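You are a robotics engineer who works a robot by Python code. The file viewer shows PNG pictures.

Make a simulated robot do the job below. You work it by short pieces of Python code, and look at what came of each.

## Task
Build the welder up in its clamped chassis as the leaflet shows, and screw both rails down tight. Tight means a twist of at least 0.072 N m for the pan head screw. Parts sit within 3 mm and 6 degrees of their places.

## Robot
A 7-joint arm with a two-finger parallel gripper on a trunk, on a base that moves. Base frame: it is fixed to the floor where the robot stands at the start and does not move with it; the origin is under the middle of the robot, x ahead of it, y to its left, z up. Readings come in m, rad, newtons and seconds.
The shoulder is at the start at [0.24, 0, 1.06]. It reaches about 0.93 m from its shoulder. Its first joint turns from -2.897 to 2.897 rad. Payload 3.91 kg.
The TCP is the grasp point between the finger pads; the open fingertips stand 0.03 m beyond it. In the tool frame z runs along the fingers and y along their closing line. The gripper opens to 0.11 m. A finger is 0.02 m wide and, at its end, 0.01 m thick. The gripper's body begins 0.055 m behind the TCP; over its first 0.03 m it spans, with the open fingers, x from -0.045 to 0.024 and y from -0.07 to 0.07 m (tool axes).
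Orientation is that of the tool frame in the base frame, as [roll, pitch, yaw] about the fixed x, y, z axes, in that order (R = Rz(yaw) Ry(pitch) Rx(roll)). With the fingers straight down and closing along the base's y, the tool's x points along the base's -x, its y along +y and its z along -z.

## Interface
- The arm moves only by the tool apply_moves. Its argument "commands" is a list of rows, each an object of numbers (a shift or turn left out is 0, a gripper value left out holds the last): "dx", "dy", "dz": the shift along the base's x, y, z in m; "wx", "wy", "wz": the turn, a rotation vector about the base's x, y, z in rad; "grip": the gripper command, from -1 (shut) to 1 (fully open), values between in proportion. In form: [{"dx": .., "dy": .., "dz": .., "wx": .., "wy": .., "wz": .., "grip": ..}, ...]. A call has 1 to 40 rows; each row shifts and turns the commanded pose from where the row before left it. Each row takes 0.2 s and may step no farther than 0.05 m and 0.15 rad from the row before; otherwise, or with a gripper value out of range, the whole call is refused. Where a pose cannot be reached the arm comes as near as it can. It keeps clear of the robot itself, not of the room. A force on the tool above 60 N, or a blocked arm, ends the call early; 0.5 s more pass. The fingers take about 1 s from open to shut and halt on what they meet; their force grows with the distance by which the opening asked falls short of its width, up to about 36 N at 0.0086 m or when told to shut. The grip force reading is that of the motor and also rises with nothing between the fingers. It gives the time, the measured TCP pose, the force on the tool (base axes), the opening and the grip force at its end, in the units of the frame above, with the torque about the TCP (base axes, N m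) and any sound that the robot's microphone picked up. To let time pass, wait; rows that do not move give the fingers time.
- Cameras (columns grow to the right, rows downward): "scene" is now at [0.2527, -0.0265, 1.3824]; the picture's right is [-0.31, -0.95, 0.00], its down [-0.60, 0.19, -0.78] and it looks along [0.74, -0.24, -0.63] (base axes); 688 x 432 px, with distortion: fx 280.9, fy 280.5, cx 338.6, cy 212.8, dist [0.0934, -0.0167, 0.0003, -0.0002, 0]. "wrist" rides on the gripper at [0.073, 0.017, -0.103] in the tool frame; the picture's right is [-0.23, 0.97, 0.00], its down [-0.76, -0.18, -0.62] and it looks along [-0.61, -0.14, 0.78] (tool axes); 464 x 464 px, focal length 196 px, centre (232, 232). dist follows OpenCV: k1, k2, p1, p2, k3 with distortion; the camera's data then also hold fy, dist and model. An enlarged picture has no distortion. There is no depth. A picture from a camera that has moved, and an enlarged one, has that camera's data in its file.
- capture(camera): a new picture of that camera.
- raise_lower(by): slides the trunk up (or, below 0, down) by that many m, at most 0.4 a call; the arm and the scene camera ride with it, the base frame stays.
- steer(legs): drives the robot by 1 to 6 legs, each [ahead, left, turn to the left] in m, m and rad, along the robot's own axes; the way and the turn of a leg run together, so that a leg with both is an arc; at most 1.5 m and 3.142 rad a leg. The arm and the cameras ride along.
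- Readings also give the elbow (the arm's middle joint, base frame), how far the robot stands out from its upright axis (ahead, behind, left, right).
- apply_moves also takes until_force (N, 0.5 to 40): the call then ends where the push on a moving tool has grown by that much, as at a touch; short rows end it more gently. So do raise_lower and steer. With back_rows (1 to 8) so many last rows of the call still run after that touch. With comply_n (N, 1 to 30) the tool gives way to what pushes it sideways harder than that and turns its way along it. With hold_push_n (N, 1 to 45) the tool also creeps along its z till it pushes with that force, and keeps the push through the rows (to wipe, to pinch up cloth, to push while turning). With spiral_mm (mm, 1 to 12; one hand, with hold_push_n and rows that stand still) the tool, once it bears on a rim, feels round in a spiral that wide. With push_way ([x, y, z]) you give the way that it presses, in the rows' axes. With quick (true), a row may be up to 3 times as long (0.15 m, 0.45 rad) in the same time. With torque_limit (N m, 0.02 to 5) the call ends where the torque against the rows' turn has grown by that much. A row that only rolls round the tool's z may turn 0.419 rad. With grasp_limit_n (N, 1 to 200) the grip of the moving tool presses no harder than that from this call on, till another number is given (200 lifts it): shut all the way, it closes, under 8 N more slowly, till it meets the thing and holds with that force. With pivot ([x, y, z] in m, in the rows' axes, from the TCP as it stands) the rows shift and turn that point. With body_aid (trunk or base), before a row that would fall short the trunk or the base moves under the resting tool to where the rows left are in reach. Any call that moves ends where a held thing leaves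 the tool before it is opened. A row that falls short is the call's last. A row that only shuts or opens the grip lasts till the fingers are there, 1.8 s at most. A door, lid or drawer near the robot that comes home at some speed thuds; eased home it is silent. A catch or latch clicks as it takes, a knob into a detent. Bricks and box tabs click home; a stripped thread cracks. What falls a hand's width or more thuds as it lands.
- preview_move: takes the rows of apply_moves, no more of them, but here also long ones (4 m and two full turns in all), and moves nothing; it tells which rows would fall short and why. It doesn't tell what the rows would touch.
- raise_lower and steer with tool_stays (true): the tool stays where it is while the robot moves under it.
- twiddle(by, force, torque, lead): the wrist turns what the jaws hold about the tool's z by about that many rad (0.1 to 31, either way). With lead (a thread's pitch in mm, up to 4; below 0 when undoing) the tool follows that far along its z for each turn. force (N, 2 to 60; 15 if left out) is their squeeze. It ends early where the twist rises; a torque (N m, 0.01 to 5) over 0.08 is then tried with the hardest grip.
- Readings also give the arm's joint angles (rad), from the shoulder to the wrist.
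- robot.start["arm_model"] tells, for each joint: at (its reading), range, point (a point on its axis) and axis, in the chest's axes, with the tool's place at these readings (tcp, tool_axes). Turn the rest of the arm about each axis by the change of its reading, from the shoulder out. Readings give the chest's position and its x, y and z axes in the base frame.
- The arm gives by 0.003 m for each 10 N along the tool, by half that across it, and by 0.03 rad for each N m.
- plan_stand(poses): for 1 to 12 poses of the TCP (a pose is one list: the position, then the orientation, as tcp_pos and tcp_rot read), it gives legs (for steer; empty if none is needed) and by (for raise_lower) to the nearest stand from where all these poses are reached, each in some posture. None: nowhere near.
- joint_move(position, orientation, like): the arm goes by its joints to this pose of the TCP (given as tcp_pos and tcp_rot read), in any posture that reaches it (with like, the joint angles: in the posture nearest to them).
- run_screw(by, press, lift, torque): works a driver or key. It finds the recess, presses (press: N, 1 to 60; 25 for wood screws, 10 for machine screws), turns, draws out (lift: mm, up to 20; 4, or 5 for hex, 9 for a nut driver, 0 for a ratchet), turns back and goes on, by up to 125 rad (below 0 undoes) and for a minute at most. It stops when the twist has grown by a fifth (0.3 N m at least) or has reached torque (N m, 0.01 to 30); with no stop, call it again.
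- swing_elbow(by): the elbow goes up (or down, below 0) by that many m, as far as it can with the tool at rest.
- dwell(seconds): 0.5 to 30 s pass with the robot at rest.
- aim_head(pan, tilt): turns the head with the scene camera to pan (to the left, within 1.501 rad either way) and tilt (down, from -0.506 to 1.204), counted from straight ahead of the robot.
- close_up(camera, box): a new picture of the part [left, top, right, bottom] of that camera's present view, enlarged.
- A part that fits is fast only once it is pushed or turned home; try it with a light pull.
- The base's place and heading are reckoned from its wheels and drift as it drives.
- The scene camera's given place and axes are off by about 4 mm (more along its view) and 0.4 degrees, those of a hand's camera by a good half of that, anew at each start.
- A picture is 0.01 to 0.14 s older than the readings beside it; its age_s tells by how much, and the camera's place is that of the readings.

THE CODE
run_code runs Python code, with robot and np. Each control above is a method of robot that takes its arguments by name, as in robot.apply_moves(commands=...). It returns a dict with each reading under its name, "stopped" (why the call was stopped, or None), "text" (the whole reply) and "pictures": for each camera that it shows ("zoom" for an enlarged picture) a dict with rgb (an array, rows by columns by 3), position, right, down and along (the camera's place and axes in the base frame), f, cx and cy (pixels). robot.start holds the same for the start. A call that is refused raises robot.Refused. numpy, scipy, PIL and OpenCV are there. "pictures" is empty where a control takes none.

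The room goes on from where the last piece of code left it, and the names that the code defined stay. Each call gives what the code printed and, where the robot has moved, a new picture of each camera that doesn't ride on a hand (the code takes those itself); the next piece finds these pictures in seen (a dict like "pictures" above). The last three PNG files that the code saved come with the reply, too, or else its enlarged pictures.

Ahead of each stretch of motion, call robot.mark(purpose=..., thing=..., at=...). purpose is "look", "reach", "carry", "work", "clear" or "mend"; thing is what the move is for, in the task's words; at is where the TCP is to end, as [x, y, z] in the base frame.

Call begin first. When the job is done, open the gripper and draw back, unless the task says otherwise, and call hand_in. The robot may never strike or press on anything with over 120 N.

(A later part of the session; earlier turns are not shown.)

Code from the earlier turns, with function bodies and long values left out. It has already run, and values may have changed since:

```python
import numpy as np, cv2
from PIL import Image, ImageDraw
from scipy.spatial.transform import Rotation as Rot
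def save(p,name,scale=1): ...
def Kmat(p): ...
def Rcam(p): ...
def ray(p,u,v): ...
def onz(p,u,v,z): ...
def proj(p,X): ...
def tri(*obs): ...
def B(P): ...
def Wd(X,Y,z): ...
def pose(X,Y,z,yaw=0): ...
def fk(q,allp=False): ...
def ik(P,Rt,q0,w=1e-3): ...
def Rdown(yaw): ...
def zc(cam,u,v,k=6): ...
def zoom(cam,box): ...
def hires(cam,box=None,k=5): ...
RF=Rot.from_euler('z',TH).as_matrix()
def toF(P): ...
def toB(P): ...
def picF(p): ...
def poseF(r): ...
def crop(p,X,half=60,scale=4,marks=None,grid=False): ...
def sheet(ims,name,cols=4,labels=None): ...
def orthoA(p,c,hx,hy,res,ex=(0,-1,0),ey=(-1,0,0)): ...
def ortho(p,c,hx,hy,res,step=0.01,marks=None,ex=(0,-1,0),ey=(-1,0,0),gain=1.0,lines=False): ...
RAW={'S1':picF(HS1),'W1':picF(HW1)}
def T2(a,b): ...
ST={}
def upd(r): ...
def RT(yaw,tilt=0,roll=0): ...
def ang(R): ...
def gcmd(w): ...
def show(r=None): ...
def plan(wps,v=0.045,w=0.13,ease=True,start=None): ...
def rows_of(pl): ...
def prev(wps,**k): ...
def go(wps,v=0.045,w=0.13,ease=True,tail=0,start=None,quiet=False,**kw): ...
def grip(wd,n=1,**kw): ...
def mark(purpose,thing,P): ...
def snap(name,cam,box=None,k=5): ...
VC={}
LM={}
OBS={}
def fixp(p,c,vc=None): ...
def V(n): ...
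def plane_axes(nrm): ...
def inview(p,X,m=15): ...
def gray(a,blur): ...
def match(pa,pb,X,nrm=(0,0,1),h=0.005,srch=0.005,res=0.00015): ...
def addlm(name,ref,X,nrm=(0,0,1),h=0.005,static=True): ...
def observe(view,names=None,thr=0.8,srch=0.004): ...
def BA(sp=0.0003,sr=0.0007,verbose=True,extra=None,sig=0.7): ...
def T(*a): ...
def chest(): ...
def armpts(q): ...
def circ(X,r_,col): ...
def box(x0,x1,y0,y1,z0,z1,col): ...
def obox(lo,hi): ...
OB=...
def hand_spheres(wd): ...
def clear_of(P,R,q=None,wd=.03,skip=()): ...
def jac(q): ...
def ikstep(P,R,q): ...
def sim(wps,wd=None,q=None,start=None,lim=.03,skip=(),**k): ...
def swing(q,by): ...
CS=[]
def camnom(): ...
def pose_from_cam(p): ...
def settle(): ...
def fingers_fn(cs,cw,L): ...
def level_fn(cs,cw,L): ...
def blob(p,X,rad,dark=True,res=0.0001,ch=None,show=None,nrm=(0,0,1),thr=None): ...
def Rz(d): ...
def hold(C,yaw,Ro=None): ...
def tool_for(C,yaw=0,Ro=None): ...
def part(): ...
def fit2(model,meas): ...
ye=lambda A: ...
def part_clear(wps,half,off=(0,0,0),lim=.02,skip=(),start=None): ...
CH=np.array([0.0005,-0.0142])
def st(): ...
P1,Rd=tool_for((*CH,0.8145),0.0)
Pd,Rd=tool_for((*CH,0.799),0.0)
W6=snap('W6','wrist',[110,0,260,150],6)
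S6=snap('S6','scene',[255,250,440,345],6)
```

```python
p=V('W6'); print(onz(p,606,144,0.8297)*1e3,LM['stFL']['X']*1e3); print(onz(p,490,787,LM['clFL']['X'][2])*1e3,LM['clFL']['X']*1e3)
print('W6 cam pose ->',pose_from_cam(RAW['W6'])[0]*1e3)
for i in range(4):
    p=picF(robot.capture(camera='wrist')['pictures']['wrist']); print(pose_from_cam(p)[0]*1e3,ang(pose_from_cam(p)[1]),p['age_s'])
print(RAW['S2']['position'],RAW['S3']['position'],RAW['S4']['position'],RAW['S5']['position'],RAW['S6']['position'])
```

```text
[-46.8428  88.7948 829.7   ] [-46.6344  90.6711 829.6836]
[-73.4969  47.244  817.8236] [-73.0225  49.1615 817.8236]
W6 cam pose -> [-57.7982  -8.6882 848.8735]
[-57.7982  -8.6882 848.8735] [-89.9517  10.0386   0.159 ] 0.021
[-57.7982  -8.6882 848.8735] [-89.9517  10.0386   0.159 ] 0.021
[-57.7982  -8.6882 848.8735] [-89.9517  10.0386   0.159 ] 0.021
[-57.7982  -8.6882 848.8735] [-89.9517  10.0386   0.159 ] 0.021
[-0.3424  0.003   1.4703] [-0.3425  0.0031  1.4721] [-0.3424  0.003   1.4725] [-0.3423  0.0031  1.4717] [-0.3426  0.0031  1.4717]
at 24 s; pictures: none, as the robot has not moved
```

```python
lib11=r'''
LOG=[]
CHXY=np.array([-0.4535,0.0024])
def fkpose(r):
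    c=toF(r['chest position']);c[:2]=CHXY;Rc=Rz(0.19);P,R=fk(np.array(r['joint angles']));return c+Rc@P,Rc@R
def upd(r,pred=None):
    if 'tcp_pos' not in r: return r
    ST['r']=r; Pt,Rt=poseF(r)
    p=picF(robot.capture(camera='wrist')['pictures']['wrist']); Pc,Rc=pose_from_cam(p)
    s=np.r_[(p['position']-Pt)@Rt,Rot.from_matrix(Rt.T@Rcam(p)).as_rotvec()]
    if np.linalg.norm(s[:3]-camnom()[0])<0.001: CS.append(s)
    Pk,Rk=fkpose(r); off=ST.get('fkoff',np.zeros(3))
    src=[Pt,Pc,Pk+off]+([pred[0]] if pred is not None else [])
    ST['P']=np.median(src,0); ST['R']=Rot.from_matrix(np.array([Rt,Rc,Rc])).mean().as_matrix()
    ST['fkoff']=off+0.4*(ST['P']-Pk-off)
    LOG.append(dict(t=r['time'],tcp=Pt,cam=Pc,fk=Pk,pred=None if pred is None else pred[0],Rt=Rt,Rc=Rc,Rk=Rk,Rp=None if pred is None else pred[1],chest=toF(r['chest position']),q=r['joint angles']))
    return r
def show(r=None):
    r=r or ST['r']; L=LOG[-1]; P=ST['P']
    f=lambda a:'-' if a is None else '(%.1f %.1f %.1f)'%tuple((a-P)*1e3)
    print('t=%.1f'%r['time'],'P',np.round(P*1000,1),'ypr',np.round(ang(ST['R']),2),'F',np.round(np.array(r['contact_force'])@RF,1),'T',np.round(np.array(r['wrist_torque'])@RF,2),'w %.1f'%(r['grip_width']*1000),'ff',r['finger_force'],'elb',np.round(toF(r['elbow']),3),'q',np.round(r['joint angles'],2))
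    print('     tcp',f(L['tcp']),'cam',f(L['cam']),'fk',f(L['fk']),'pred',f(L['pred']),'chest z %.4f'%L['chest'][2])
    known=('time','tcp_pos','tcp_rot','contact_force','wrist_torque','grip_width','finger_force','joint angles','elbow','trunk travel','robot x','stands out','chest','head pan','joints allow')
    for l in r['text'].split('\n'):
        if not l.startswith(known): print('   >',l)
def go(wps,v=0.045,w=0.13,ease=True,tail=0,start=None,quiet=False,**kw):
    pl=plan(wps,v,w,ease,start); rows=rows_of(pl)+[dict(dx=0.)]*tail
    while rows:
        r=robot.apply_moves(commands=rows[:40],**kw); rows=rows[40:]
        if r['stopped']: break
    free=not r['stopped'] and not any(k in kw for k in('hold_push_n','comply_n')) and np.linalg.norm(r['contact_force'])<3
    upd(r,(pl[-1][0],pl[-1][1].as_matrix()) if free else None)
    if not quiet or r['stopped']: show(r)
    return r
def grip(wd,n=1,**kw):
    pr=(ST['P'].copy(),ST['R'].copy()); r=upd(robot.apply_moves(commands=[dict(grip=gcmd(wd))]*n,**kw),pr); show(r); return r
def st():
    C,Ro=part(); print('     part',np.round(C*1e3,2),'rot',np.round(np.degrees(Rot.from_matrix(Ro).as_rotvec()),2))
def snap(name,cam,box=None,k=5):
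    p=picF(hires(cam,box,k)); p['tcp']=(ST['P'].copy(),ST['R'].copy()); p['w']=ST['r']['grip_width']; p['name']=name
    if cam=='wrist':   # take the fused pose in place of the single reading
        t,Rn=camnom(); p['position']=ST['P']+ST['R']@t; R=ST['R']@Rn; p['right'],p['down'],p['along']=R[:,0],R[:,1],R[:,2]
    else:
        d=p['position'][:2]-np.array(ST.get('scxy',p['position'][:2]))
        if np.abs(d).max()>0.0008: print('scene pose glitch?',d)
    for k_ in [k_ for k_ in OBS if k_[0]==name]: OBS.pop(k_)
    VC.pop(name,None); RAW[name]=p; return p
'''
open('lib11.py','w').write(lib11); exec(lib11)
ST['scxy']=(-0.3424,0.003)
upd(ST['r']); show(); st()
ST['P']=np.array([-0.0576,-0.0068,0.8492]); ST['fkoff']=ST['P']-fkpose(ST['r'])[0]
P1,Rd=tool_for((*CH,0.8075),0.0); Pd,Rd=tool_for((*CH,0.799),0.0)
go([(P1,Rd,None,0.001),(Pd,Rd)],v=0.003,until_force=4); st()
```

```text
t=24.2 P [-57.6  -7.6 849.2] ypr [-89.97  10.07   0.17] F [-2.1 -0.3 -0.4] T [0.02 0.14 0.07] w 0.2 ff 34.9 elb [-0.263 -0.34   1.088] q [ 1.4   1.4  -1.88  2.42 -1.82  1.34 -0.52]
     tcp (0.0 0.9 0.5) cam (-0.2 -1.1 -0.4) fk (0.7 0.0 0.0) pred - chest z 1.1598
   > mean force: [-1.49, 0.31, -0.9]
     part [  1.39 -14.8  807.88] rot [0.22 0.3  0.08]
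t=25.7 P [-58.2  -6.3 845.1] ypr [-89.99  10.11  -0.15] F [-0.8  0.6  1.1] T [-0.06  0.05  0.  ] w 0.2 ff 35.4 elb [-0.264 -0.337  1.09 ] q [ 1.4   1.4  -1.89  2.42 -1.84  1.34 -0.52]
     tcp (0.8 -0.1 0.6) cam (-0.7 0.0 -0.9) fk (0.8 -0.8 0.0) pred - chest z 1.1597
   > stopped in row 5: the force on the tool changed by as much as was asked; the commanded pose now lies on the row's line, as far along as the tool got
     part [  0.97 -13.51 804.1 ] rot [ 0.27 -0.01  0.01]
at 26 s; pictures: scene
```

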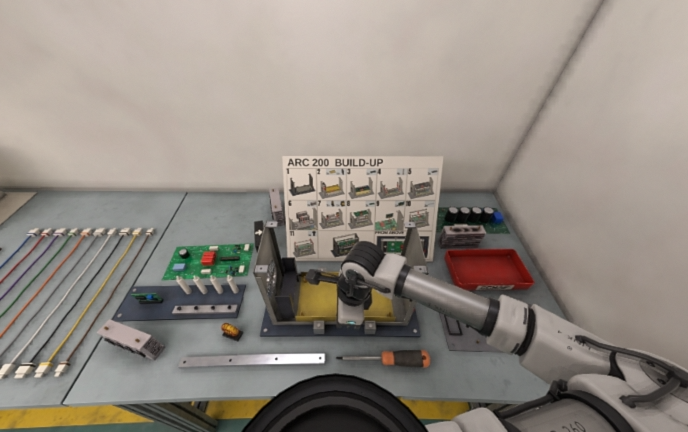

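```python
S7=snap('S7','scene',[225,160,300,260],6); observe('S7')
sheet([crop(V('S7'),(0.165,0.215,0.85),200,2,None,50),crop(V('W2'),(0.165,0.215,0.83),200,2,None,50)],'a.png',2)
sheet([ortho(V(n),(0.17,0.21,0.872),0.07,0.08,0.0003) for n in('S1','S7','W2')]+[ortho(V(n),(0.17,0.21,0.780),0.07,0.08,0.0003) for n in('S1','S7','W2')],'b.png',3)
```

```text
at 26 s; pictures: a.png, b.png
```

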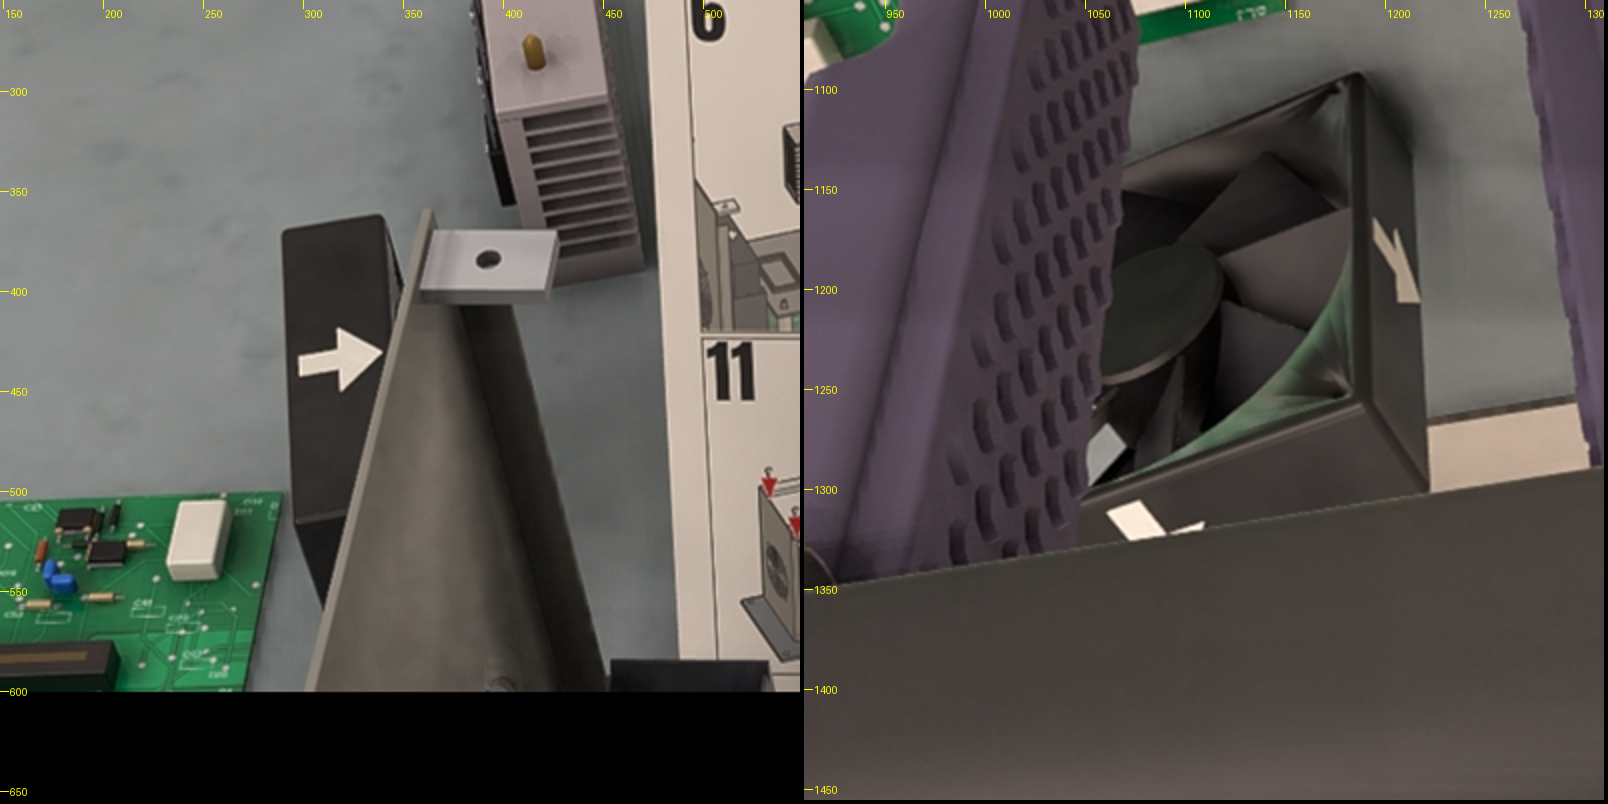

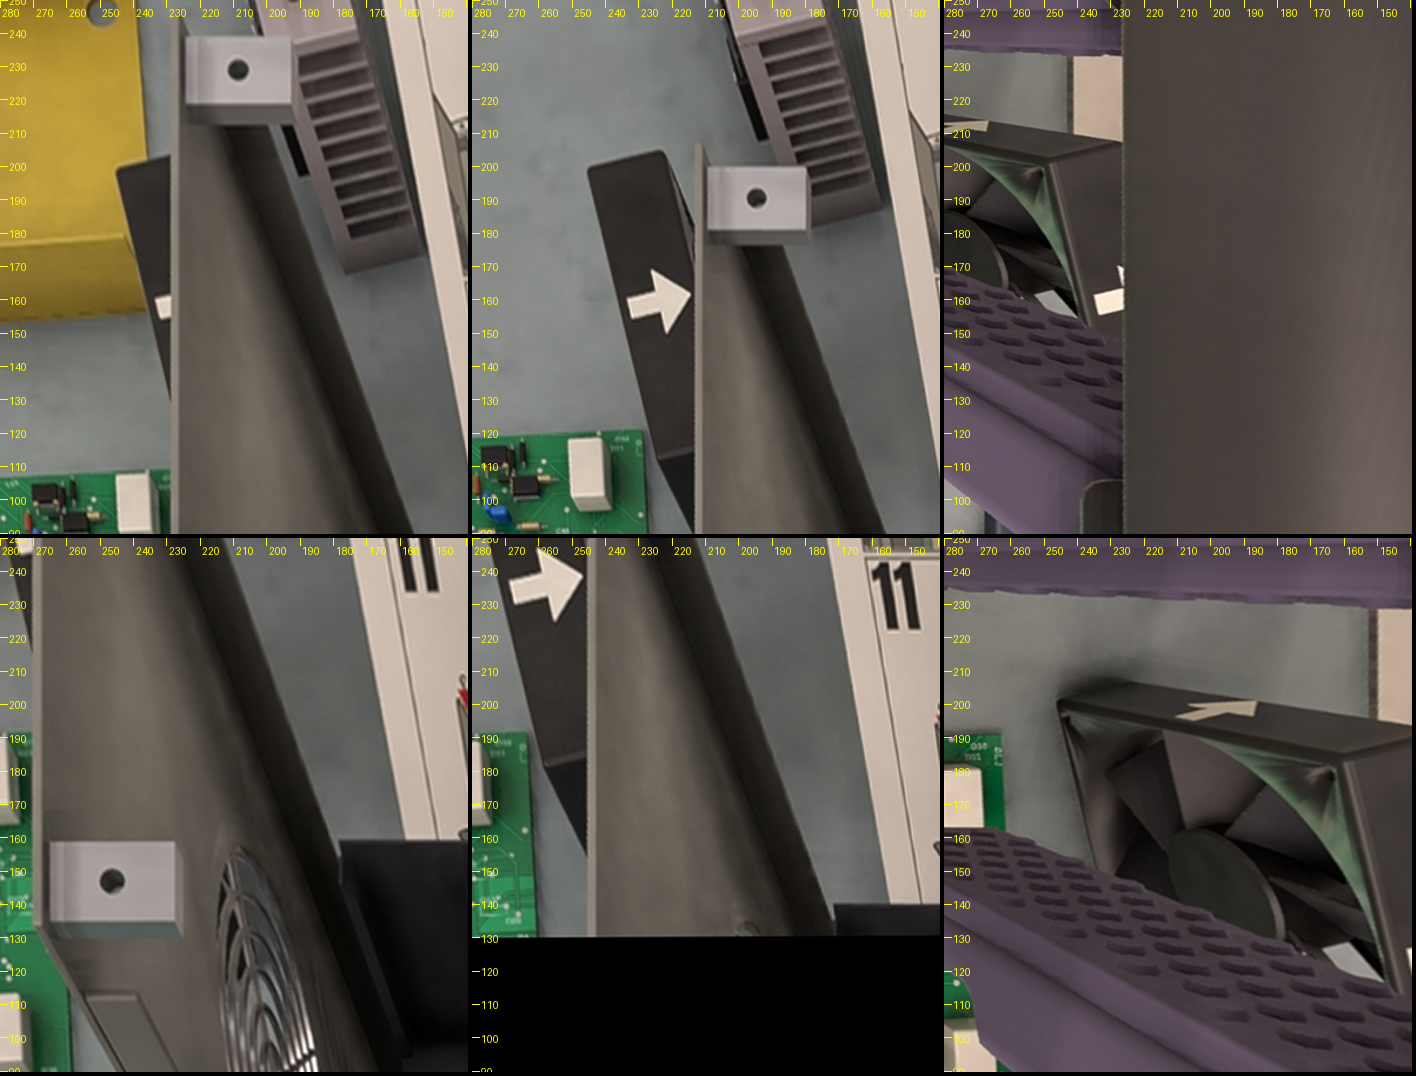

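```python
print('leaflet corners',T('S1',541*2,28*2,'S2',560*2,117*2),T('S1',989*2,29*2,'S2',968*2,118*2))
print(onz(V('S2'),941*2,383*2,0.783),onz(V('S2'),573*2,383*2,0.783))
for n in('tabFL','tabBL','tabFR','tabBR'): print(n,LM[n]['X']*1e3)
sheet([ortho(V(n),(0,0.125,0.911),0.035,0.065,0.00018,gain=2) for n in('S1','S5','W1')]+[ortho(V(n),(0,0.14,1.0255),0.035,0.075,0.00021) for n in('S1','S2','W1')],'a.png',3)
```

```text
leaflet corners (array([ 276.6,  151.9, 1041.9]), array([0.1, 0.1])) (array([ 278.4, -268.4, 1041.3]), array([0.3, 0.3]))
[ 0.1281 -0.2692  0.783 ] [0.1259 0.1525 0.783 ]
tabFL [ -54.333   145.7463 1025.0013]
tabBL [  55.0017  145.0617 1024.5361]
tabFR [ -53.6182 -148.2671 1024.9992]
tabBR [  55.0982 -148.4473 1024.9939]
at 26 s; pictures: a.png
```

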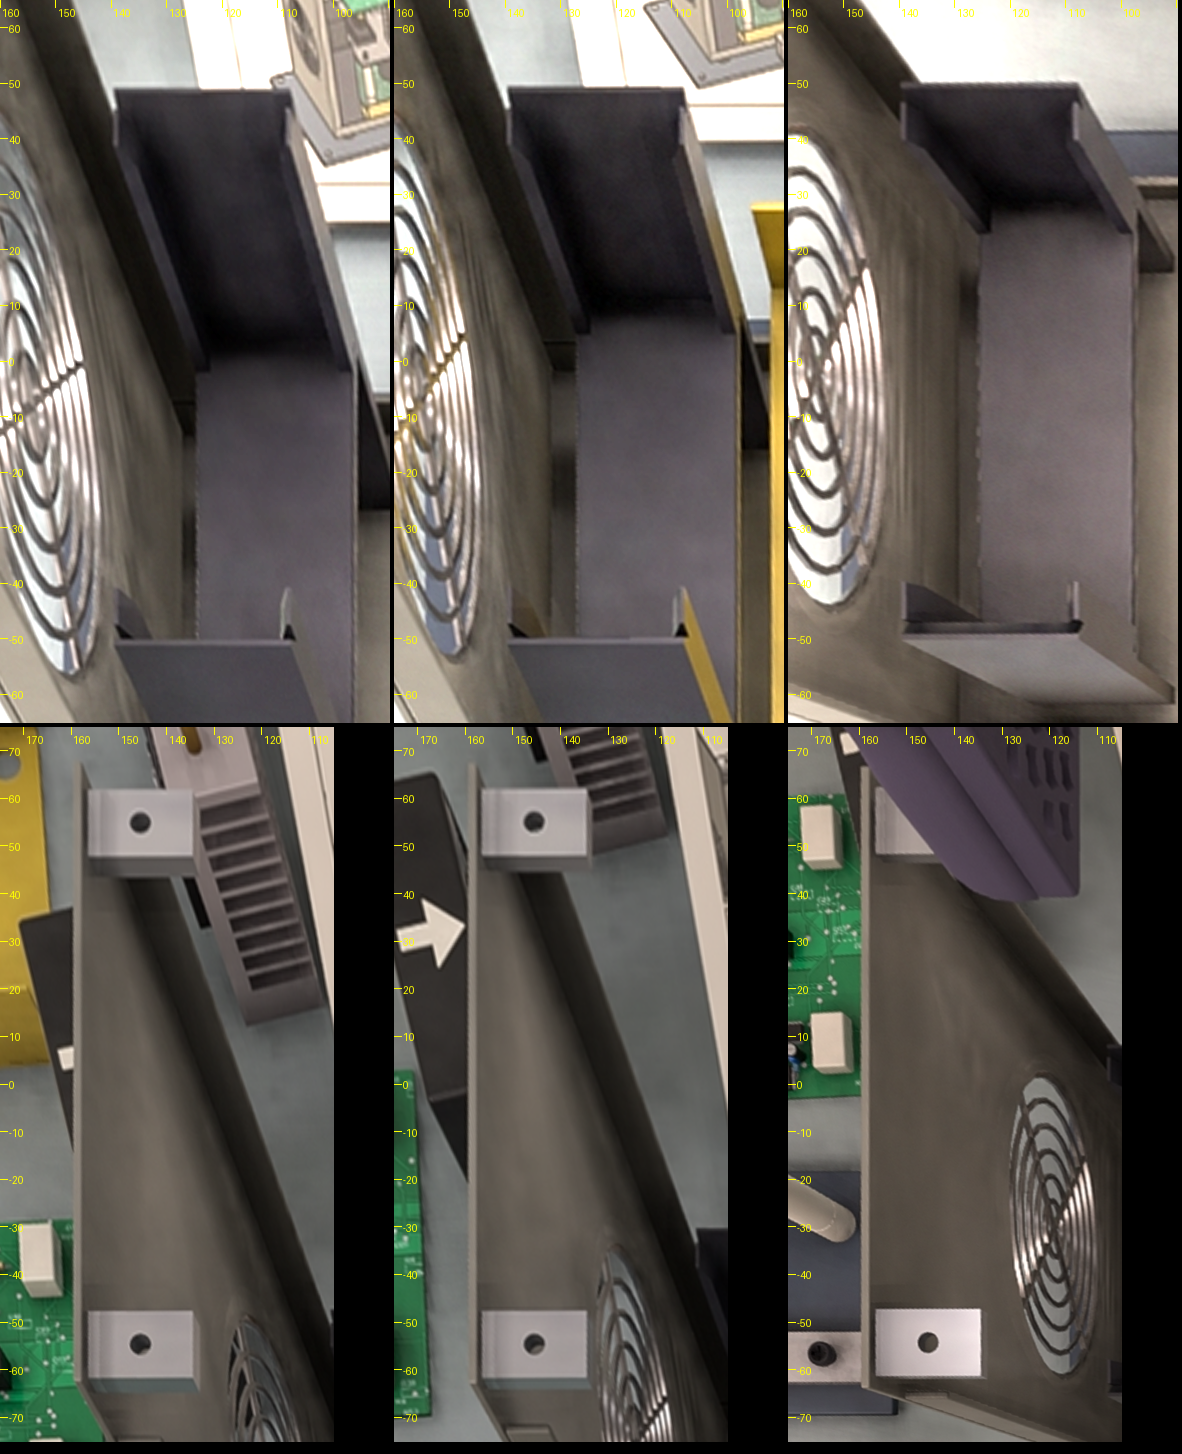

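```python
_R=Rot.from_euler('y',30,degrees=True).as_matrix()
OB['leaflet']=(np.array([.127,-.0585,.782])+_R@np.array([0.002,0,.15]),_R,np.array([.003,.211,.15]))
OB.update(wallL=obox((-.065,.157,.79),(.067,.1595,1.029)),wallR=obox((-.065,-.162,.79),(.067,-.1595,1.029)),
 tabFL=obox((-.0615,.1345,1.020),(-.047,.158,1.0255)),tabBL=obox((.0475,.1345,1.020),(.062,.158,1.0255)),tabFR=obox((-.0615,-.161,1.020),(-.047,-.137,1.0255)),tabBR=obox((.0475,-.161,1.020),(.062,-.137,1.0255)),
 holder=obox((-.0495,.108,.8),(.051,.1402,.909)),bench=obox((-.202,-.55,.74),(.43,1.5,.780)))
def hand_spheres(wd):
    S=[]
    for s in(-1,1):
        for z in np.arange(.026,-.056,-.008):
            for x in(-.006,.006):
                S.append((x,s*(wd/2+.004),z,.0042,'finger')); S.append((x,s*(wd/2+(.006 if z>0.005 else .011)),z,.0042,'finger'))
    for x in(-.016,0,.016):
        for y in np.linspace(-.055,.055,9):
            for z in(-.063,-.078,-.093): S.append((x,y*(1 if wd<.09 else 1.13),z,.009,'body'))
    for y in(-.014,0,.014):
        for z in(-.066,-.088): S.append((-.037,y,z,.01,'box'))
    for z in(-.115,-.135,-.16): S.append((0,0,z,.038,'flange'))
    S+=[(.0815,.019,-.114,.023,'camera'),(.05,.012,-.12,.012,'camera')]
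    return np.array([s[:4] for s in S]),[s[4] for s in S]
FANC=np.array([0.1582,0.2234,0.872]); FY=13.4
Rf=RT(-90+FY,12); tipf=FANC+Rz(FY)@np.array([0,-0.004,-0.020]); Pf=tipf-0.03*Rf[:,2]
P0=ST['P'].copy()
w1=[(P0+[0,0,0.08],None,0.014,0.03),(P0+[0.03,0.02,0.235],None,0.06,0.05),((0.12,0.22,1.085),Rf,0.11,0.05),(Pf+[0,0,0.075],Rf,0.11)]
q=sim(w1,wd=.014,lim=.035)
q=sim([(Pf,Rf)],q=q,start=(Pf+[0,0,0.075],Rf),wd=.11,lim=.04)
ST_save=dict(ST); ST['P'],ST['R']=Pf,Rf; hold(FANC,FY)
Pi,Ri=tool_for((0.0007,0.1242,0.9495),0)
w2=[(Pf+[0,0,0.275],Rf,None,0.04),(Pi+[0,-0.02,0.2],Ri,None,0.03),(Pi+[0,-0.02,0.075],Ri,None,0.01),(Pi+[0,0,0.062],Ri,None,0.0),(Pi,Ri)]
q=sim(w2,q=q,wd=.092,lim=.03); part_clear(w2,np.array([.046,.0125,.046]),(0,0,-.046),lim=.03)
sim([(Pi+[0,-0.03,0.03],Ri,0.105)],q=q,start=(Pi,Ri),wd=.105)
ST.update(ST_save)
```

```text
sim: ikerr 0.0000 q [ 0.49  1.57 -1.57  1.6  -1.44  1.41 -0.7 ] elb [-0.02  -0.135  1.158] | forearm-tabFR 21@0%, finger-wallL 24@70%, forearm-wallR 26@0%, body-wallL 27@96%, forearm-flFR 32@0%, finger-tabBL 33@73%, body-tabBL 33@96%, body-flBL 34@100%, finger-flBL 34@93%, finger-bench 34@0%
sim: ikerr 0.0000 q [ 0.49  1.47 -1.67  1.58 -1.53  1.31 -0.72] elb [-0.021 -0.132  1.12 ] | box-leaflet 21@100%, body-wallL 32@25%, body-leaflet 32@100%, body-flBL 34@50%, elbow-wallR 35@100%, finger-wallL 36@0%, finger-flBL 37@0%, body-tabBL 38@0%, elbow-tabFR 38@100%
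sim: ikerr 0.0000 q [ 0.96  1.59 -1.58  2.29 -1.51  1.35 -0.24] elb [-0.118 -0.27   1.165] | body-tabFL 9@100%, body-tabBL 9@100%, finger-tabFL 10@90%, finger-tabBL 10@90%, finger-holder 19@100%, finger-flBL 20@90%, box-leaflet 21@0%, finger-flFL 22@90%, body-flBL 24@100%, body-flFL 25@100%, finger-wallL 28@90%
part: holder -16.0@95%, bench 0.0@0%, tabBL 6.0@89%, tabFL 6.2@89%, flBL 20.1@90%, wallL 20.3@90%, flFL 22.2@90%
sim: ikerr 0.0000 q [ 1.05  1.62 -1.5   2.3  -1.43  1.39 -0.32] elb [-0.143 -0.29   1.178] | body-tabFL 9@0%, body-tabBL 9@0%, finger-flBL 18@0%, finger-flFL 19@0%, finger-holder 20@0%, finger-tabFL 23@0%, finger-tabBL 23@0%, body-flBL 24@0%, body-flFL 25@0%, finger-wallL 28@0%
at 26 s; pictures: none, as the robot has not moved
```

```python
mark('clear','yellow liner',P0+[0,0,0.08])
grip(0.014)
mark('reach','fan',Pf)
w1=[(P0+[0,0,0.08],None,0.014,0.03),(P0+[0.03,0.02,0.25],None,0.07,0.05),((0.135,0.23,1.10),Rf,0.11,0.05),(Pf+[0,0,0.05],Rf,0.11)]
sim(w1,lim=.03)
go(w1,tail=1)
W7=snap('W7','wrist',[0,0,464,300],5); save(W7,'a.png',0.6)
S8=snap('S8','scene',[255,230,440,345],6); save(S8,'b.png',1.2)
```

```text
t=26.5 P [-53.9  -6.6 845. ] ypr [-89.92  10.12  -1.11] F [12.9  2.3  0.3] T [ 0.01 -0.41  0.03] w 12.2 ff 0.0 elb [-0.26  -0.337  1.087] q [ 1.4   1.4  -1.89  2.42 -1.85  1.33 -0.52]
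     tcp (1.5 -1.1 -0.1) cam (0.1 -0.3 -0.8) fk (0.7 0.1 0.3) pred (-4.3 0.3 0.1) chest z 1.1597
   > mean force: [6.76, -1.28, 0.12]
sim: ikerr 0.0000 q [ 0.49  1.54 -1.61  1.6  -1.47  1.37 -0.71] elb [-0.02  -0.135  1.148] | forearm-tabFR 20@0%, forearm-wallR 25@0%, body-wallL 28@94%
t=30.4 P [157.6 210.2 929.5] ypr [-76.9   11.48   0.83] F [-0.3 -0.4 -0.3] T [ 0.06 -0.02  0.03] w 109.6 ff 0.1 elb [-0.017 -0.137  1.151] q [ 0.5   1.56 -1.62  1.61 -1.44  1.37 -0.7 ]
     tcp (0.3 -0.5 -0.1) cam (-0.7 -1.0 -1.3) fk (0.4 0.1 0.2) pred (3.0 3.3 1.9) chest z 1.1560
at 30 s; pictures: scene, a.png, b.png
```

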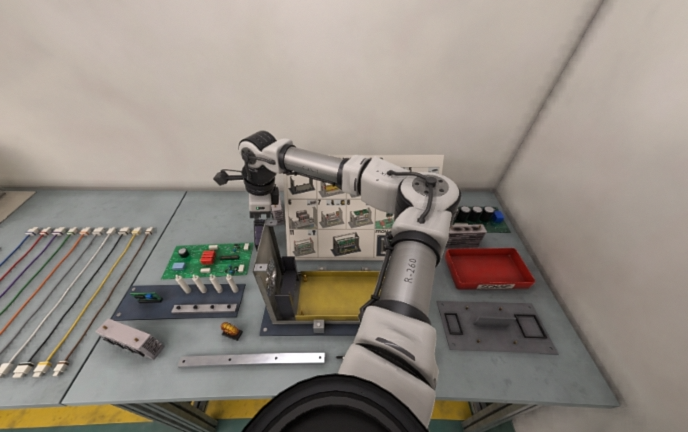

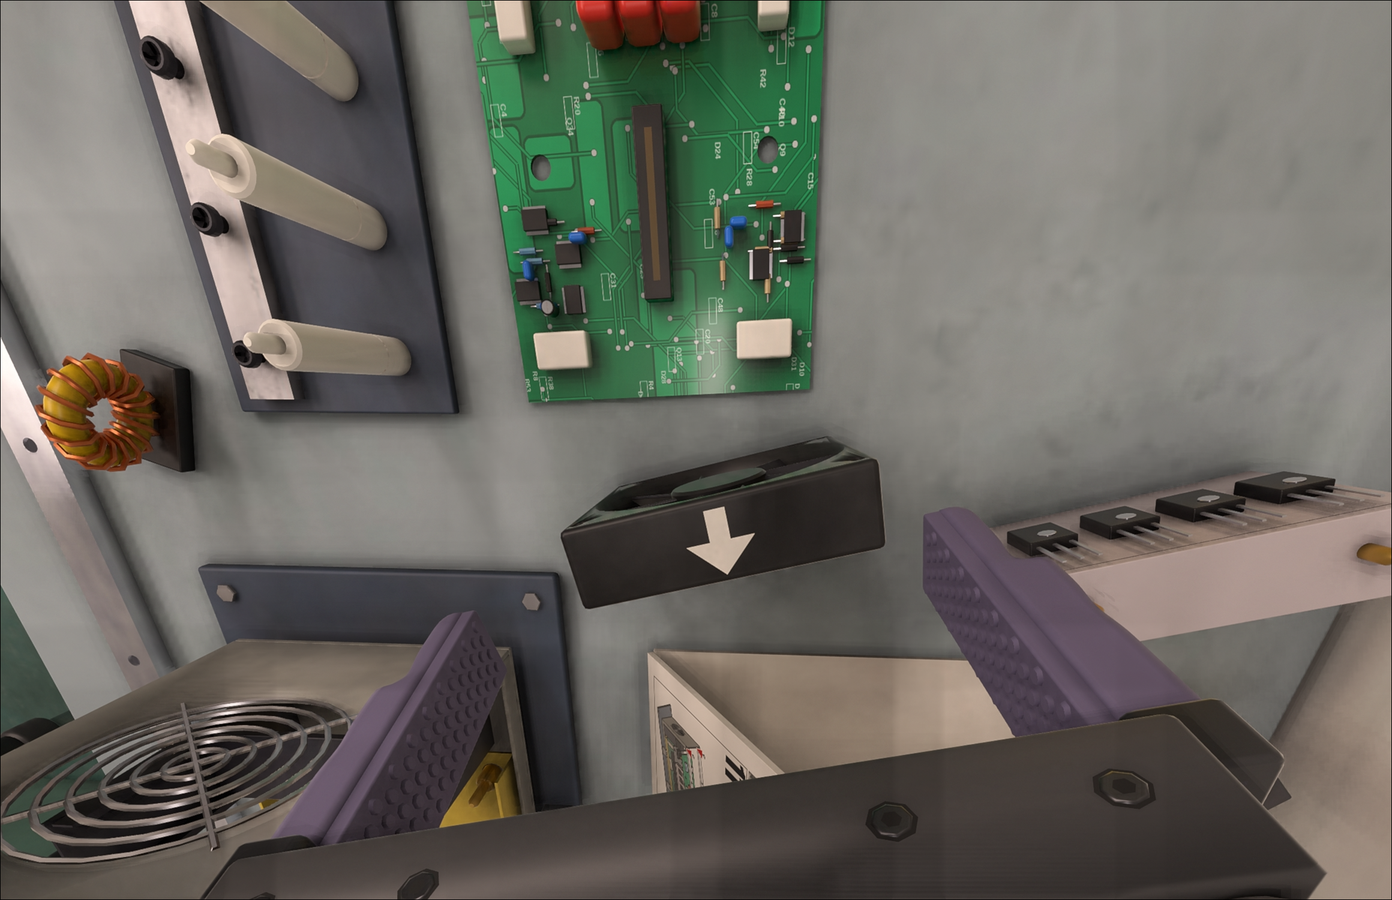

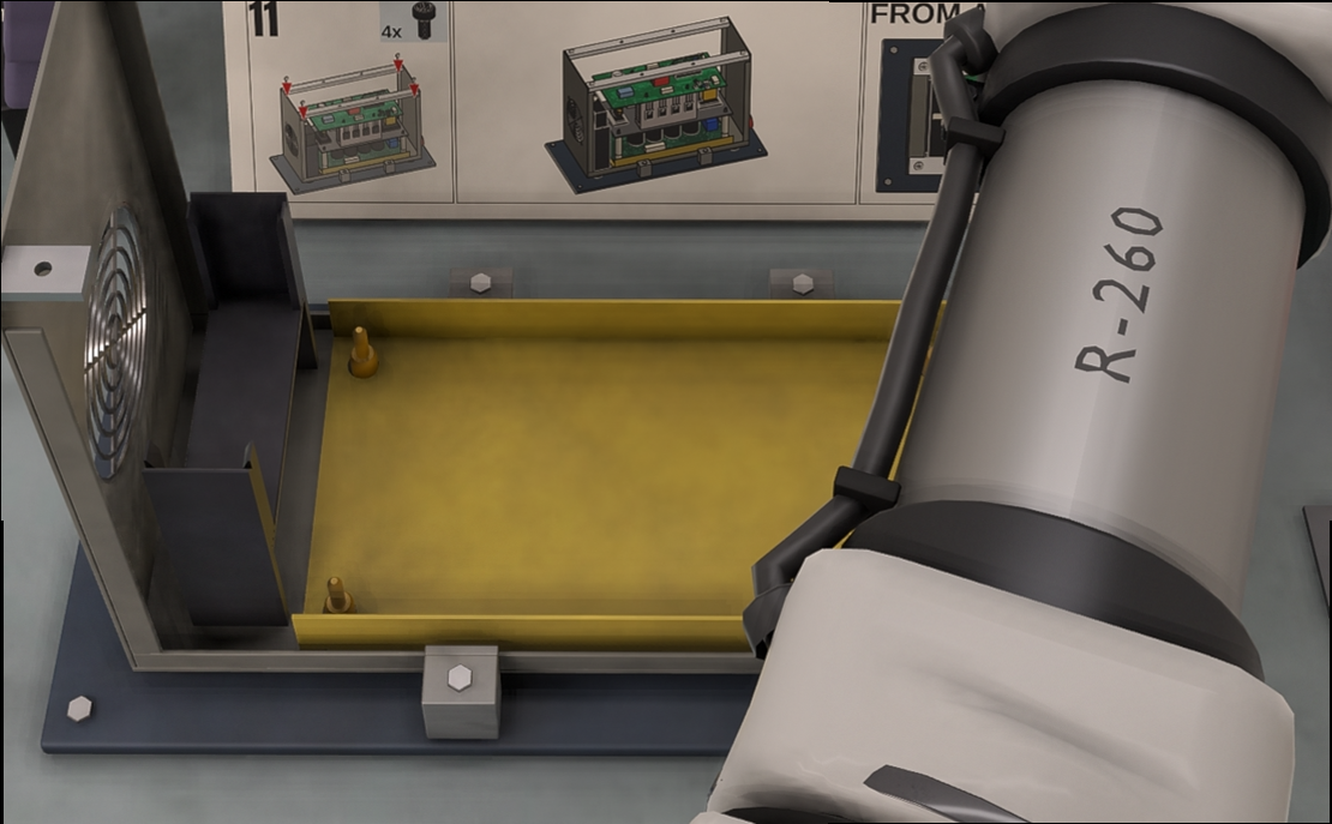

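```python
src=open('lib11.py').read()
lib12=r'''
def go(wps,v=0.045,w=0.13,ease=True,tail=0,start=None,quiet=False,**kw):
    pl=plan(wps,v,w,ease,start or ST.get('cmd')); rows=rows_of(pl)+[dict(dx=0.)]*tail
    while rows:
        r=robot.apply_moves(commands=rows[:40],**kw); rows=rows[40:]
        if r['stopped']: break
    plain=not r['stopped'] and not any(k in kw for k in('hold_push_n','comply_n')); free=np.linalg.norm(r['contact_force'])<2.5
    end=(pl[-1][0],pl[-1][1].as_matrix())
    upd(r,end if plain and free else None)
    ST['cmd']=end if (plain and not free) else None
    if not quiet or r['stopped']: show(r)
    return r
def grip(wd,n=1,**kw):
    pr=ST.get('cmd') or (ST['P'].copy(),ST['R'].copy()); r=robot.apply_moves(commands=[dict(grip=gcmd(wd))]*n,**kw); free=np.linalg.norm(r['contact_force'])<2.5
    upd(r,pr if free else None); ST['cmd']=None if free else pr; show(r); return r
def refine(view,srch=0.004,sp=0.0005,sr=0.001):
    """add a view to the adjustment; for a wrist view, the tool's pose follows from it"""
    n=observe(view,srch=srch); BA(sp=sp,sr=sr,verbose=[view])
    if RAW[view]['cam']=='wrist' and view in VC and n>=3:
        ST['P']=RAW[view]['tcp'][0]+VC[view][:3]; ST['R']=Rot.from_rotvec(VC[view][3:]).as_matrix()@RAW[view]['tcp'][1]; print('tool now',np.round(ST['P']*1e3,1),np.round(ang(ST['R']),2))
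'''
open('lib12.py','w').write(lib12); exec(lib12); ST['cmd']=None
RAW['W4']['name']='W4'; observe('S8'); refine('W7')
sheet([ortho(V(n),(0.158,0.223,0.872),0.04,0.06,0.00015,gain=1.5) for n in('S7','W7')],'a.png',2)
```

```text
scene [ 1.52 -2.59 -1.87 -6.18 -0.31 -1.86] +- [0.7  0.91 0.82 1.21 0.94 1.  ]
wrist [ 0.69  0.65  3.81  2.28 -3.51 -4.57] +- [0.17 0.3  0.55 1.04 0.99 0.97]
W7 12 med 0.09 >3px: 0 [-0.31 -0.   -0.58 -0.04 -0.2  -0.26]
tool now [157.3 210.2 928.9] [-76.92  11.48   0.82]
at 30 s; pictures: a.png
```

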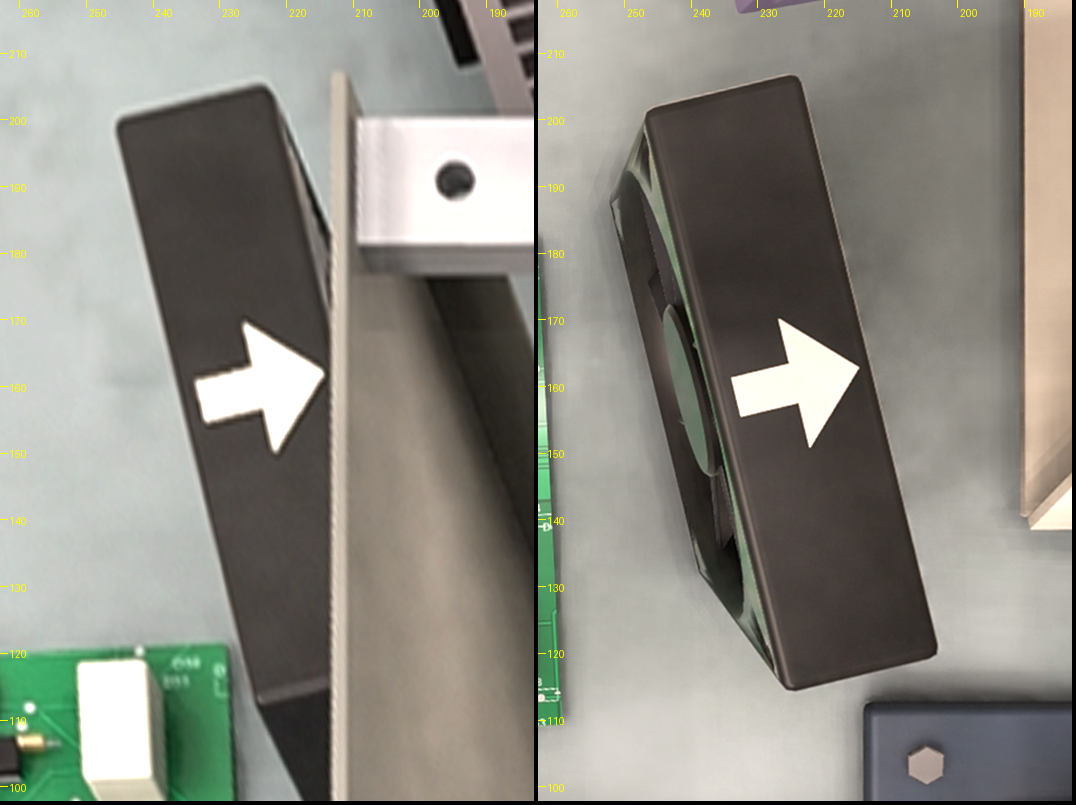

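```python
FANC=np.array([0.1608,0.2245,0.870]); FY=13.5
Rf=RT(-90+FY,12); tipf=FANC+Rz(FY)@np.array([0,-0.003,-0.020]); Pf=tipf-0.03*Rf[:,2]
go([(Pf+[0,0,0.03],Rf,None,0.01),(Pf,Rf)],v=0.025)
grip(0.0,grasp_limit_n=25)
W8=snap('W8','wrist',[60,0,400,260],5); refine('W8'); 
sheet([ortho(V(n),(0.158,0.223,0.870),0.04,0.06,0.00015,gain=1.5) for n in('W7','W8')],'a.png',2)
```

```text
t=31.6 P [161.8 217.8 881.1] ypr [-76.42  12.14   0.13] F [-0.2 -0.2  0.4] T [0.   0.02 0.  ] w 109.6 ff 0.1 elb [-0.017 -0.129  1.127] q [ 0.47  1.5  -1.68  1.57 -1.5   1.3  -0.73]
     tcp (-0.4 -0.4 0.3) cam (0.4 0.4 -0.3) fk (0.0 0.5 1.5) pred (1.1 -2.3 -1.7) chest z 1.1560
t=33.1 P [161.7 217.7 881. ] ypr [-76.37  12.13   0.12] F [ 0.2 -0.1  0.8] T [-0.   -0.05 -0.01] w 91.4 ff 23.9 elb [-0.017 -0.129  1.127] q [ 0.47  1.5  -1.68  1.57 -1.5   1.3  -0.73]
     tcp (-0.3 -0.4 0.2) cam (0.5 0.6 -0.5) fk (0.2 -0.0 0.6) pred (0.1 0.1 0.1) chest z 1.1560
   > mean force: [-0.16, 0.05, 0.14]
scene [ 1.54 -2.52 -1.86 -6.01 -0.34 -1.88] +- [0.7  0.9  0.82 1.19 0.93 1.  ]
wrist [ 0.69  0.63  3.8   2.18 -3.53 -4.51] +- [0.17 0.29 0.55 1.02 0.98 0.96]
W8 9 med 0.11 >3px: 0 [-0.25  0.04 -0.03 -0.04  0.26 -0.41]
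tool now [161.4 217.8 881. ] [-76.4   12.13   0.14]
at 33 s; pictures: scene, a.png
```

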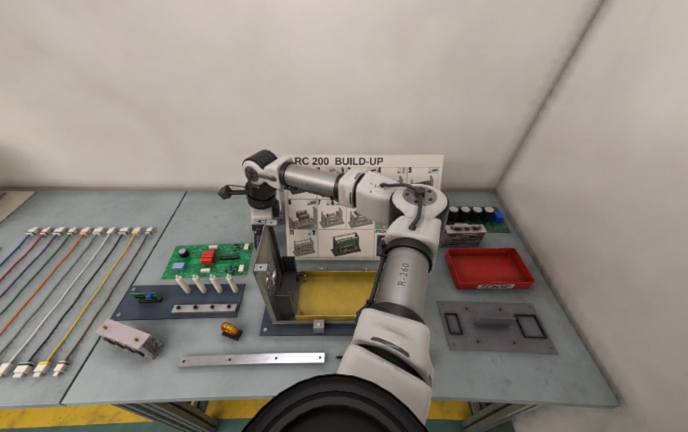

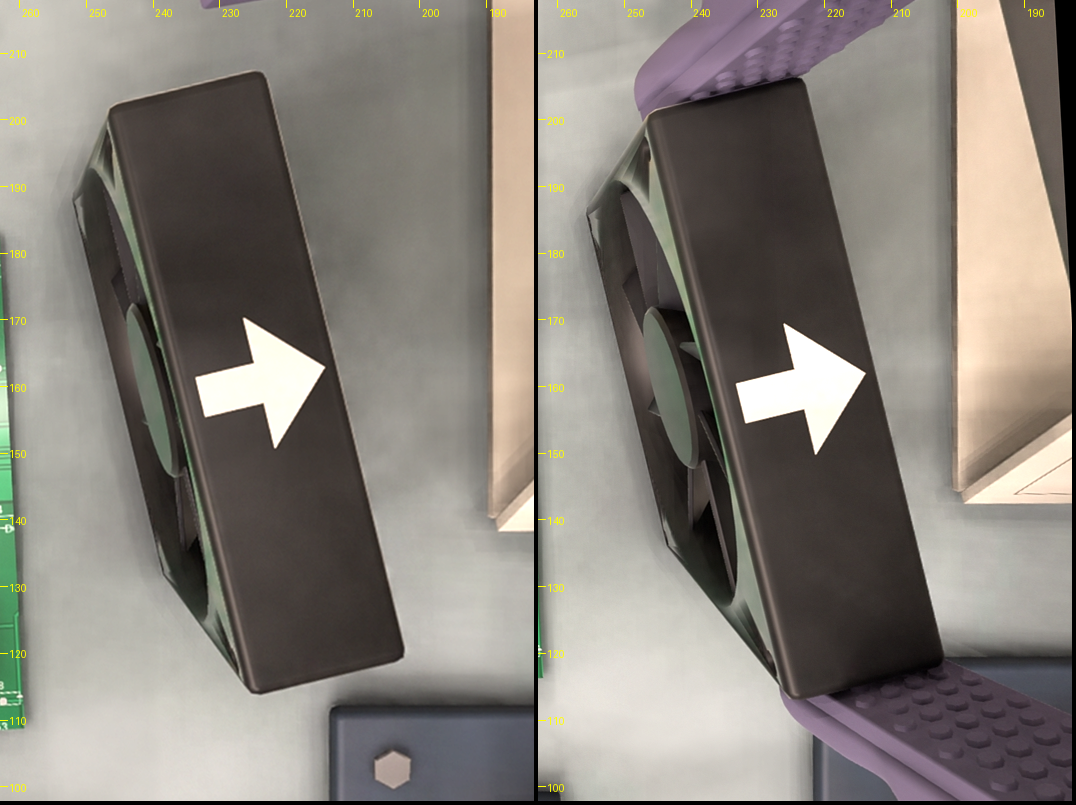

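```python
hold((0.1601,0.2245,0.872),13.55)
Pi,Ri=tool_for((0.0007,0.1242,0.909+0.092+0.008),0)
w2=[(ST['P']+[-0.005,0.004,0.285],ST['R'],None,0.05),(Pi+[0,-0.016,0.155],Ri,None,0.03),(Pi+[0,-0.014,0.02],Ri,None,0.01),(Pi,Ri)]
sim(w2,wd=.092,lim=.025); part_clear(w2,np.array([.046,.0125,.046]),(0,0,-.046),lim=.03)
mark('carry','fan',Pi-[0,0,0.06])
go(w2,v=0.04,tail=2); st()
W9=snap('W9','wrist',[0,0,464,300],5); save(W9,'a.png',0.6)
S9=snap('S9','scene',[235,200,345,335],6); save(S9,'b.png',1.2)
```

```text
sim: ikerr 0.0000 q [ 0.95  1.69 -1.44  2.27 -1.34  1.39 -0.24] elb [-0.117 -0.267  1.203] | finger-tabBL 7@100%, finger-tabFL 7@100%, finger-flBL 17@100%, finger-flFL 19@100%, box-leaflet 22@0%, finger-wallL 24@100%
part: bench -0.0@0%, tabBL 4.9@98%, tabFL 5.1@98%, holder 8.0@100%, flBL 20.1@100%, wallL 20.3@100%, flFL 22.2@100%
t=37.2 P [   0.8  118.3 1018. ] ypr [-89.83  12.13   0.26] F [-0.5 -0.4 -1.3] T [-0.   -0.02 -0.07] w 91.4 ff 24.4 elb [-0.118 -0.269  1.209] q [ 0.95  1.69 -1.44  2.26 -1.34  1.39 -0.25]
     tcp (0.4 0.9 1.6) cam (-1.0 -0.2 -0.1) fk (1.1 0.2 0.7) pred (-0.4 -1.0 -0.1) chest z 1.1560
   > mean force: [0.32, 0.36, -1.5]
     part [   1.06  125.16 1009.06] rot [0.   0.13 0.14]
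at 37 s; pictures: scene, a.png, b.png
```

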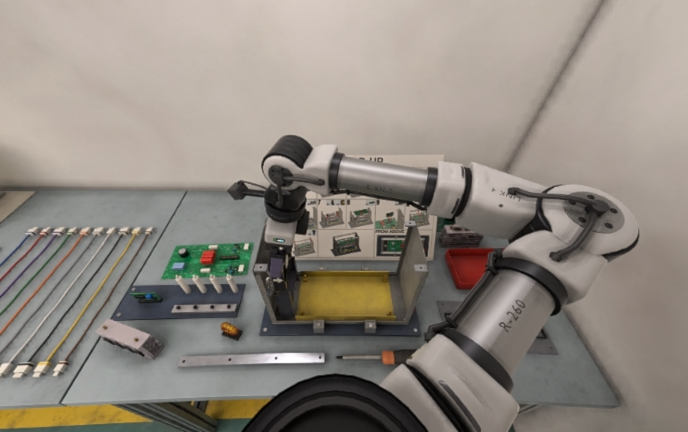

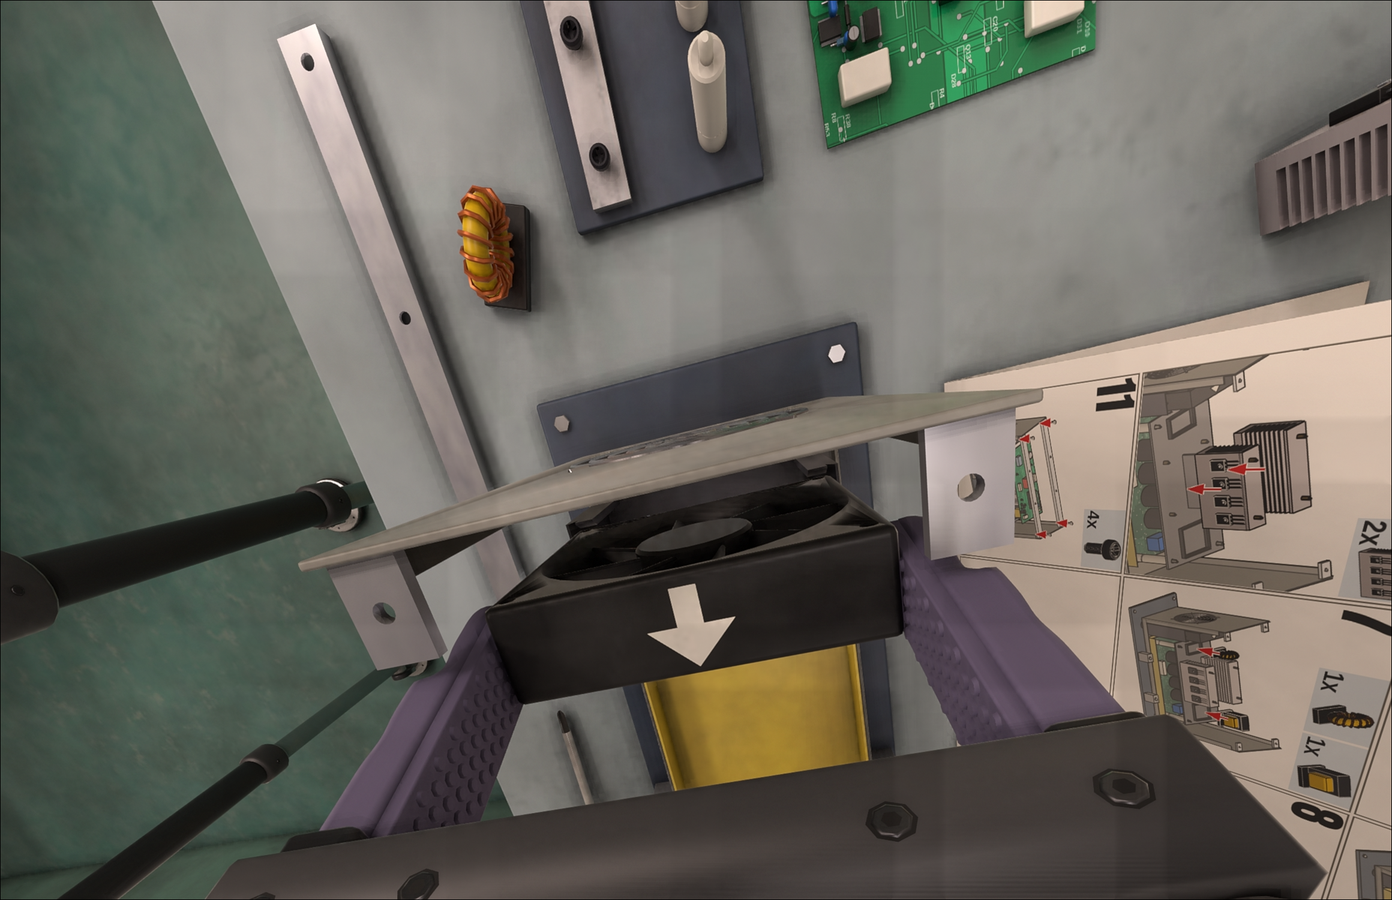

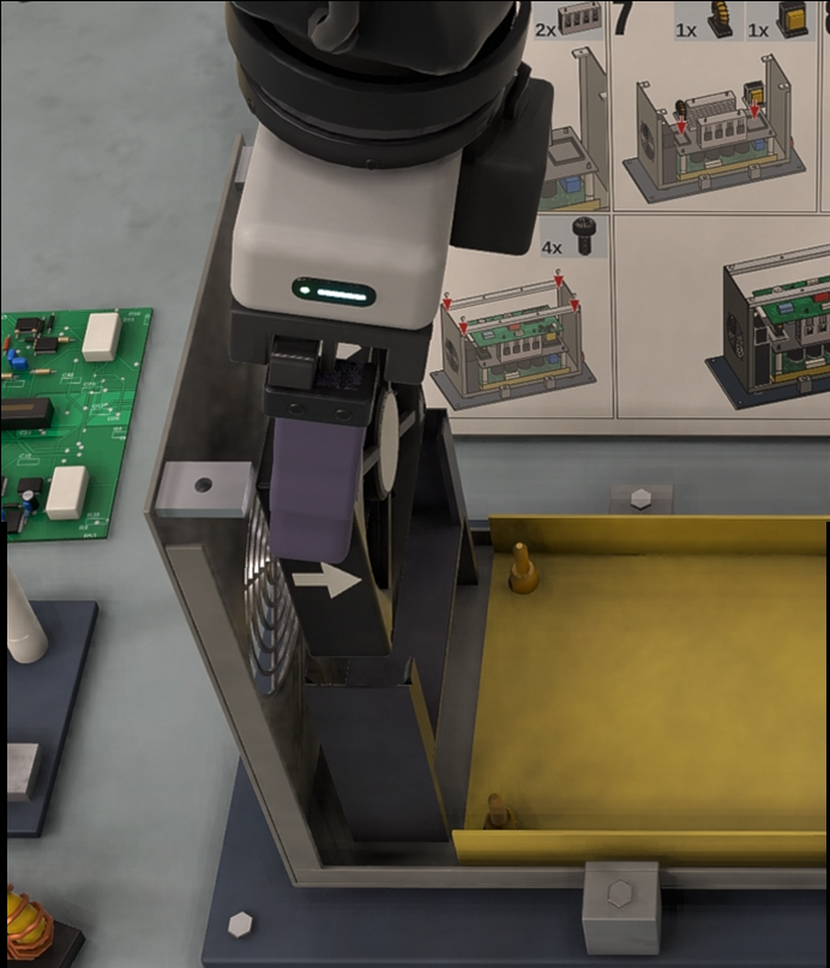

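```python
observe('S9'); refine('W9'); st()
C,Ro=part()
def wire(p,segs,X,half,scale,gain=1.6):
    q=dict(p); q['rgb']=np.clip(p['rgb'].astype(float)*gain,0,255).astype(np.uint8)
    im=crop(q,X,half,scale,None,50); uv=proj(p,X) if len(X)==3 else X; u0,v0=int(round(uv[0]))-half,int(round(uv[1]))-half; d=ImageDraw.Draw(im,'RGBA')
    for pts_,col in segs:
        a=(proj(p,pts_)+.5-[u0,v0])*scale; d.line([tuple(x) for x in a],fill=col+(170,))
    return im
def rect(C,Ro,hx,hy,z=0): return np.array([np.array(C)+Ro@np.array([a*hx,b*hy,z]) for a,b in((-1,-1),(-1,1),(1,1),(1,-1),(-1,-1))])
def circle(C,r_,n=24): return np.array([np.array(C)+r_*np.array([np.cos(t),np.sin(t),0]) for t in np.linspace(0,2*np.pi,n)])
segs=[(rect(C,Ro,.046,.0125,-.092),(255,0,255)),(rect(C,Ro,.046,.0125,0),(255,0,255)),(rect((0.0007,.1242,.909),np.eye(3),.05,.0159),(0,255,255))]
sheet([wire(V('S9'),segs,(-.046,.124,.913),90,4,2.2),wire(V('W9'),segs,(0.0,.128,.95),380,1.9,2.2)],'a.png',2)
```

```text
scene [ 1.99 -2.82 -1.9  -6.58 -0.77 -1.76] +- [0.62 0.79 0.78 1.06 0.86 0.96]
wrist [ 0.59  0.62  3.73  2.23 -3.01 -4.1 ] +- [0.15 0.28 0.54 0.87 0.9  0.9 ]
W9 18 med 0.10 >3px: 0 [ 0.64  0.45  0.   -0.17 -1.08 -0.8 ]
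tool now [   1.4  118.8 1018. ] [-89.87  12.12   0.2 ]
     part [   1.71  125.6  1009.07] rot [-0.01  0.06  0.09]
at 37 s; pictures: none, as the robot has not moved
```

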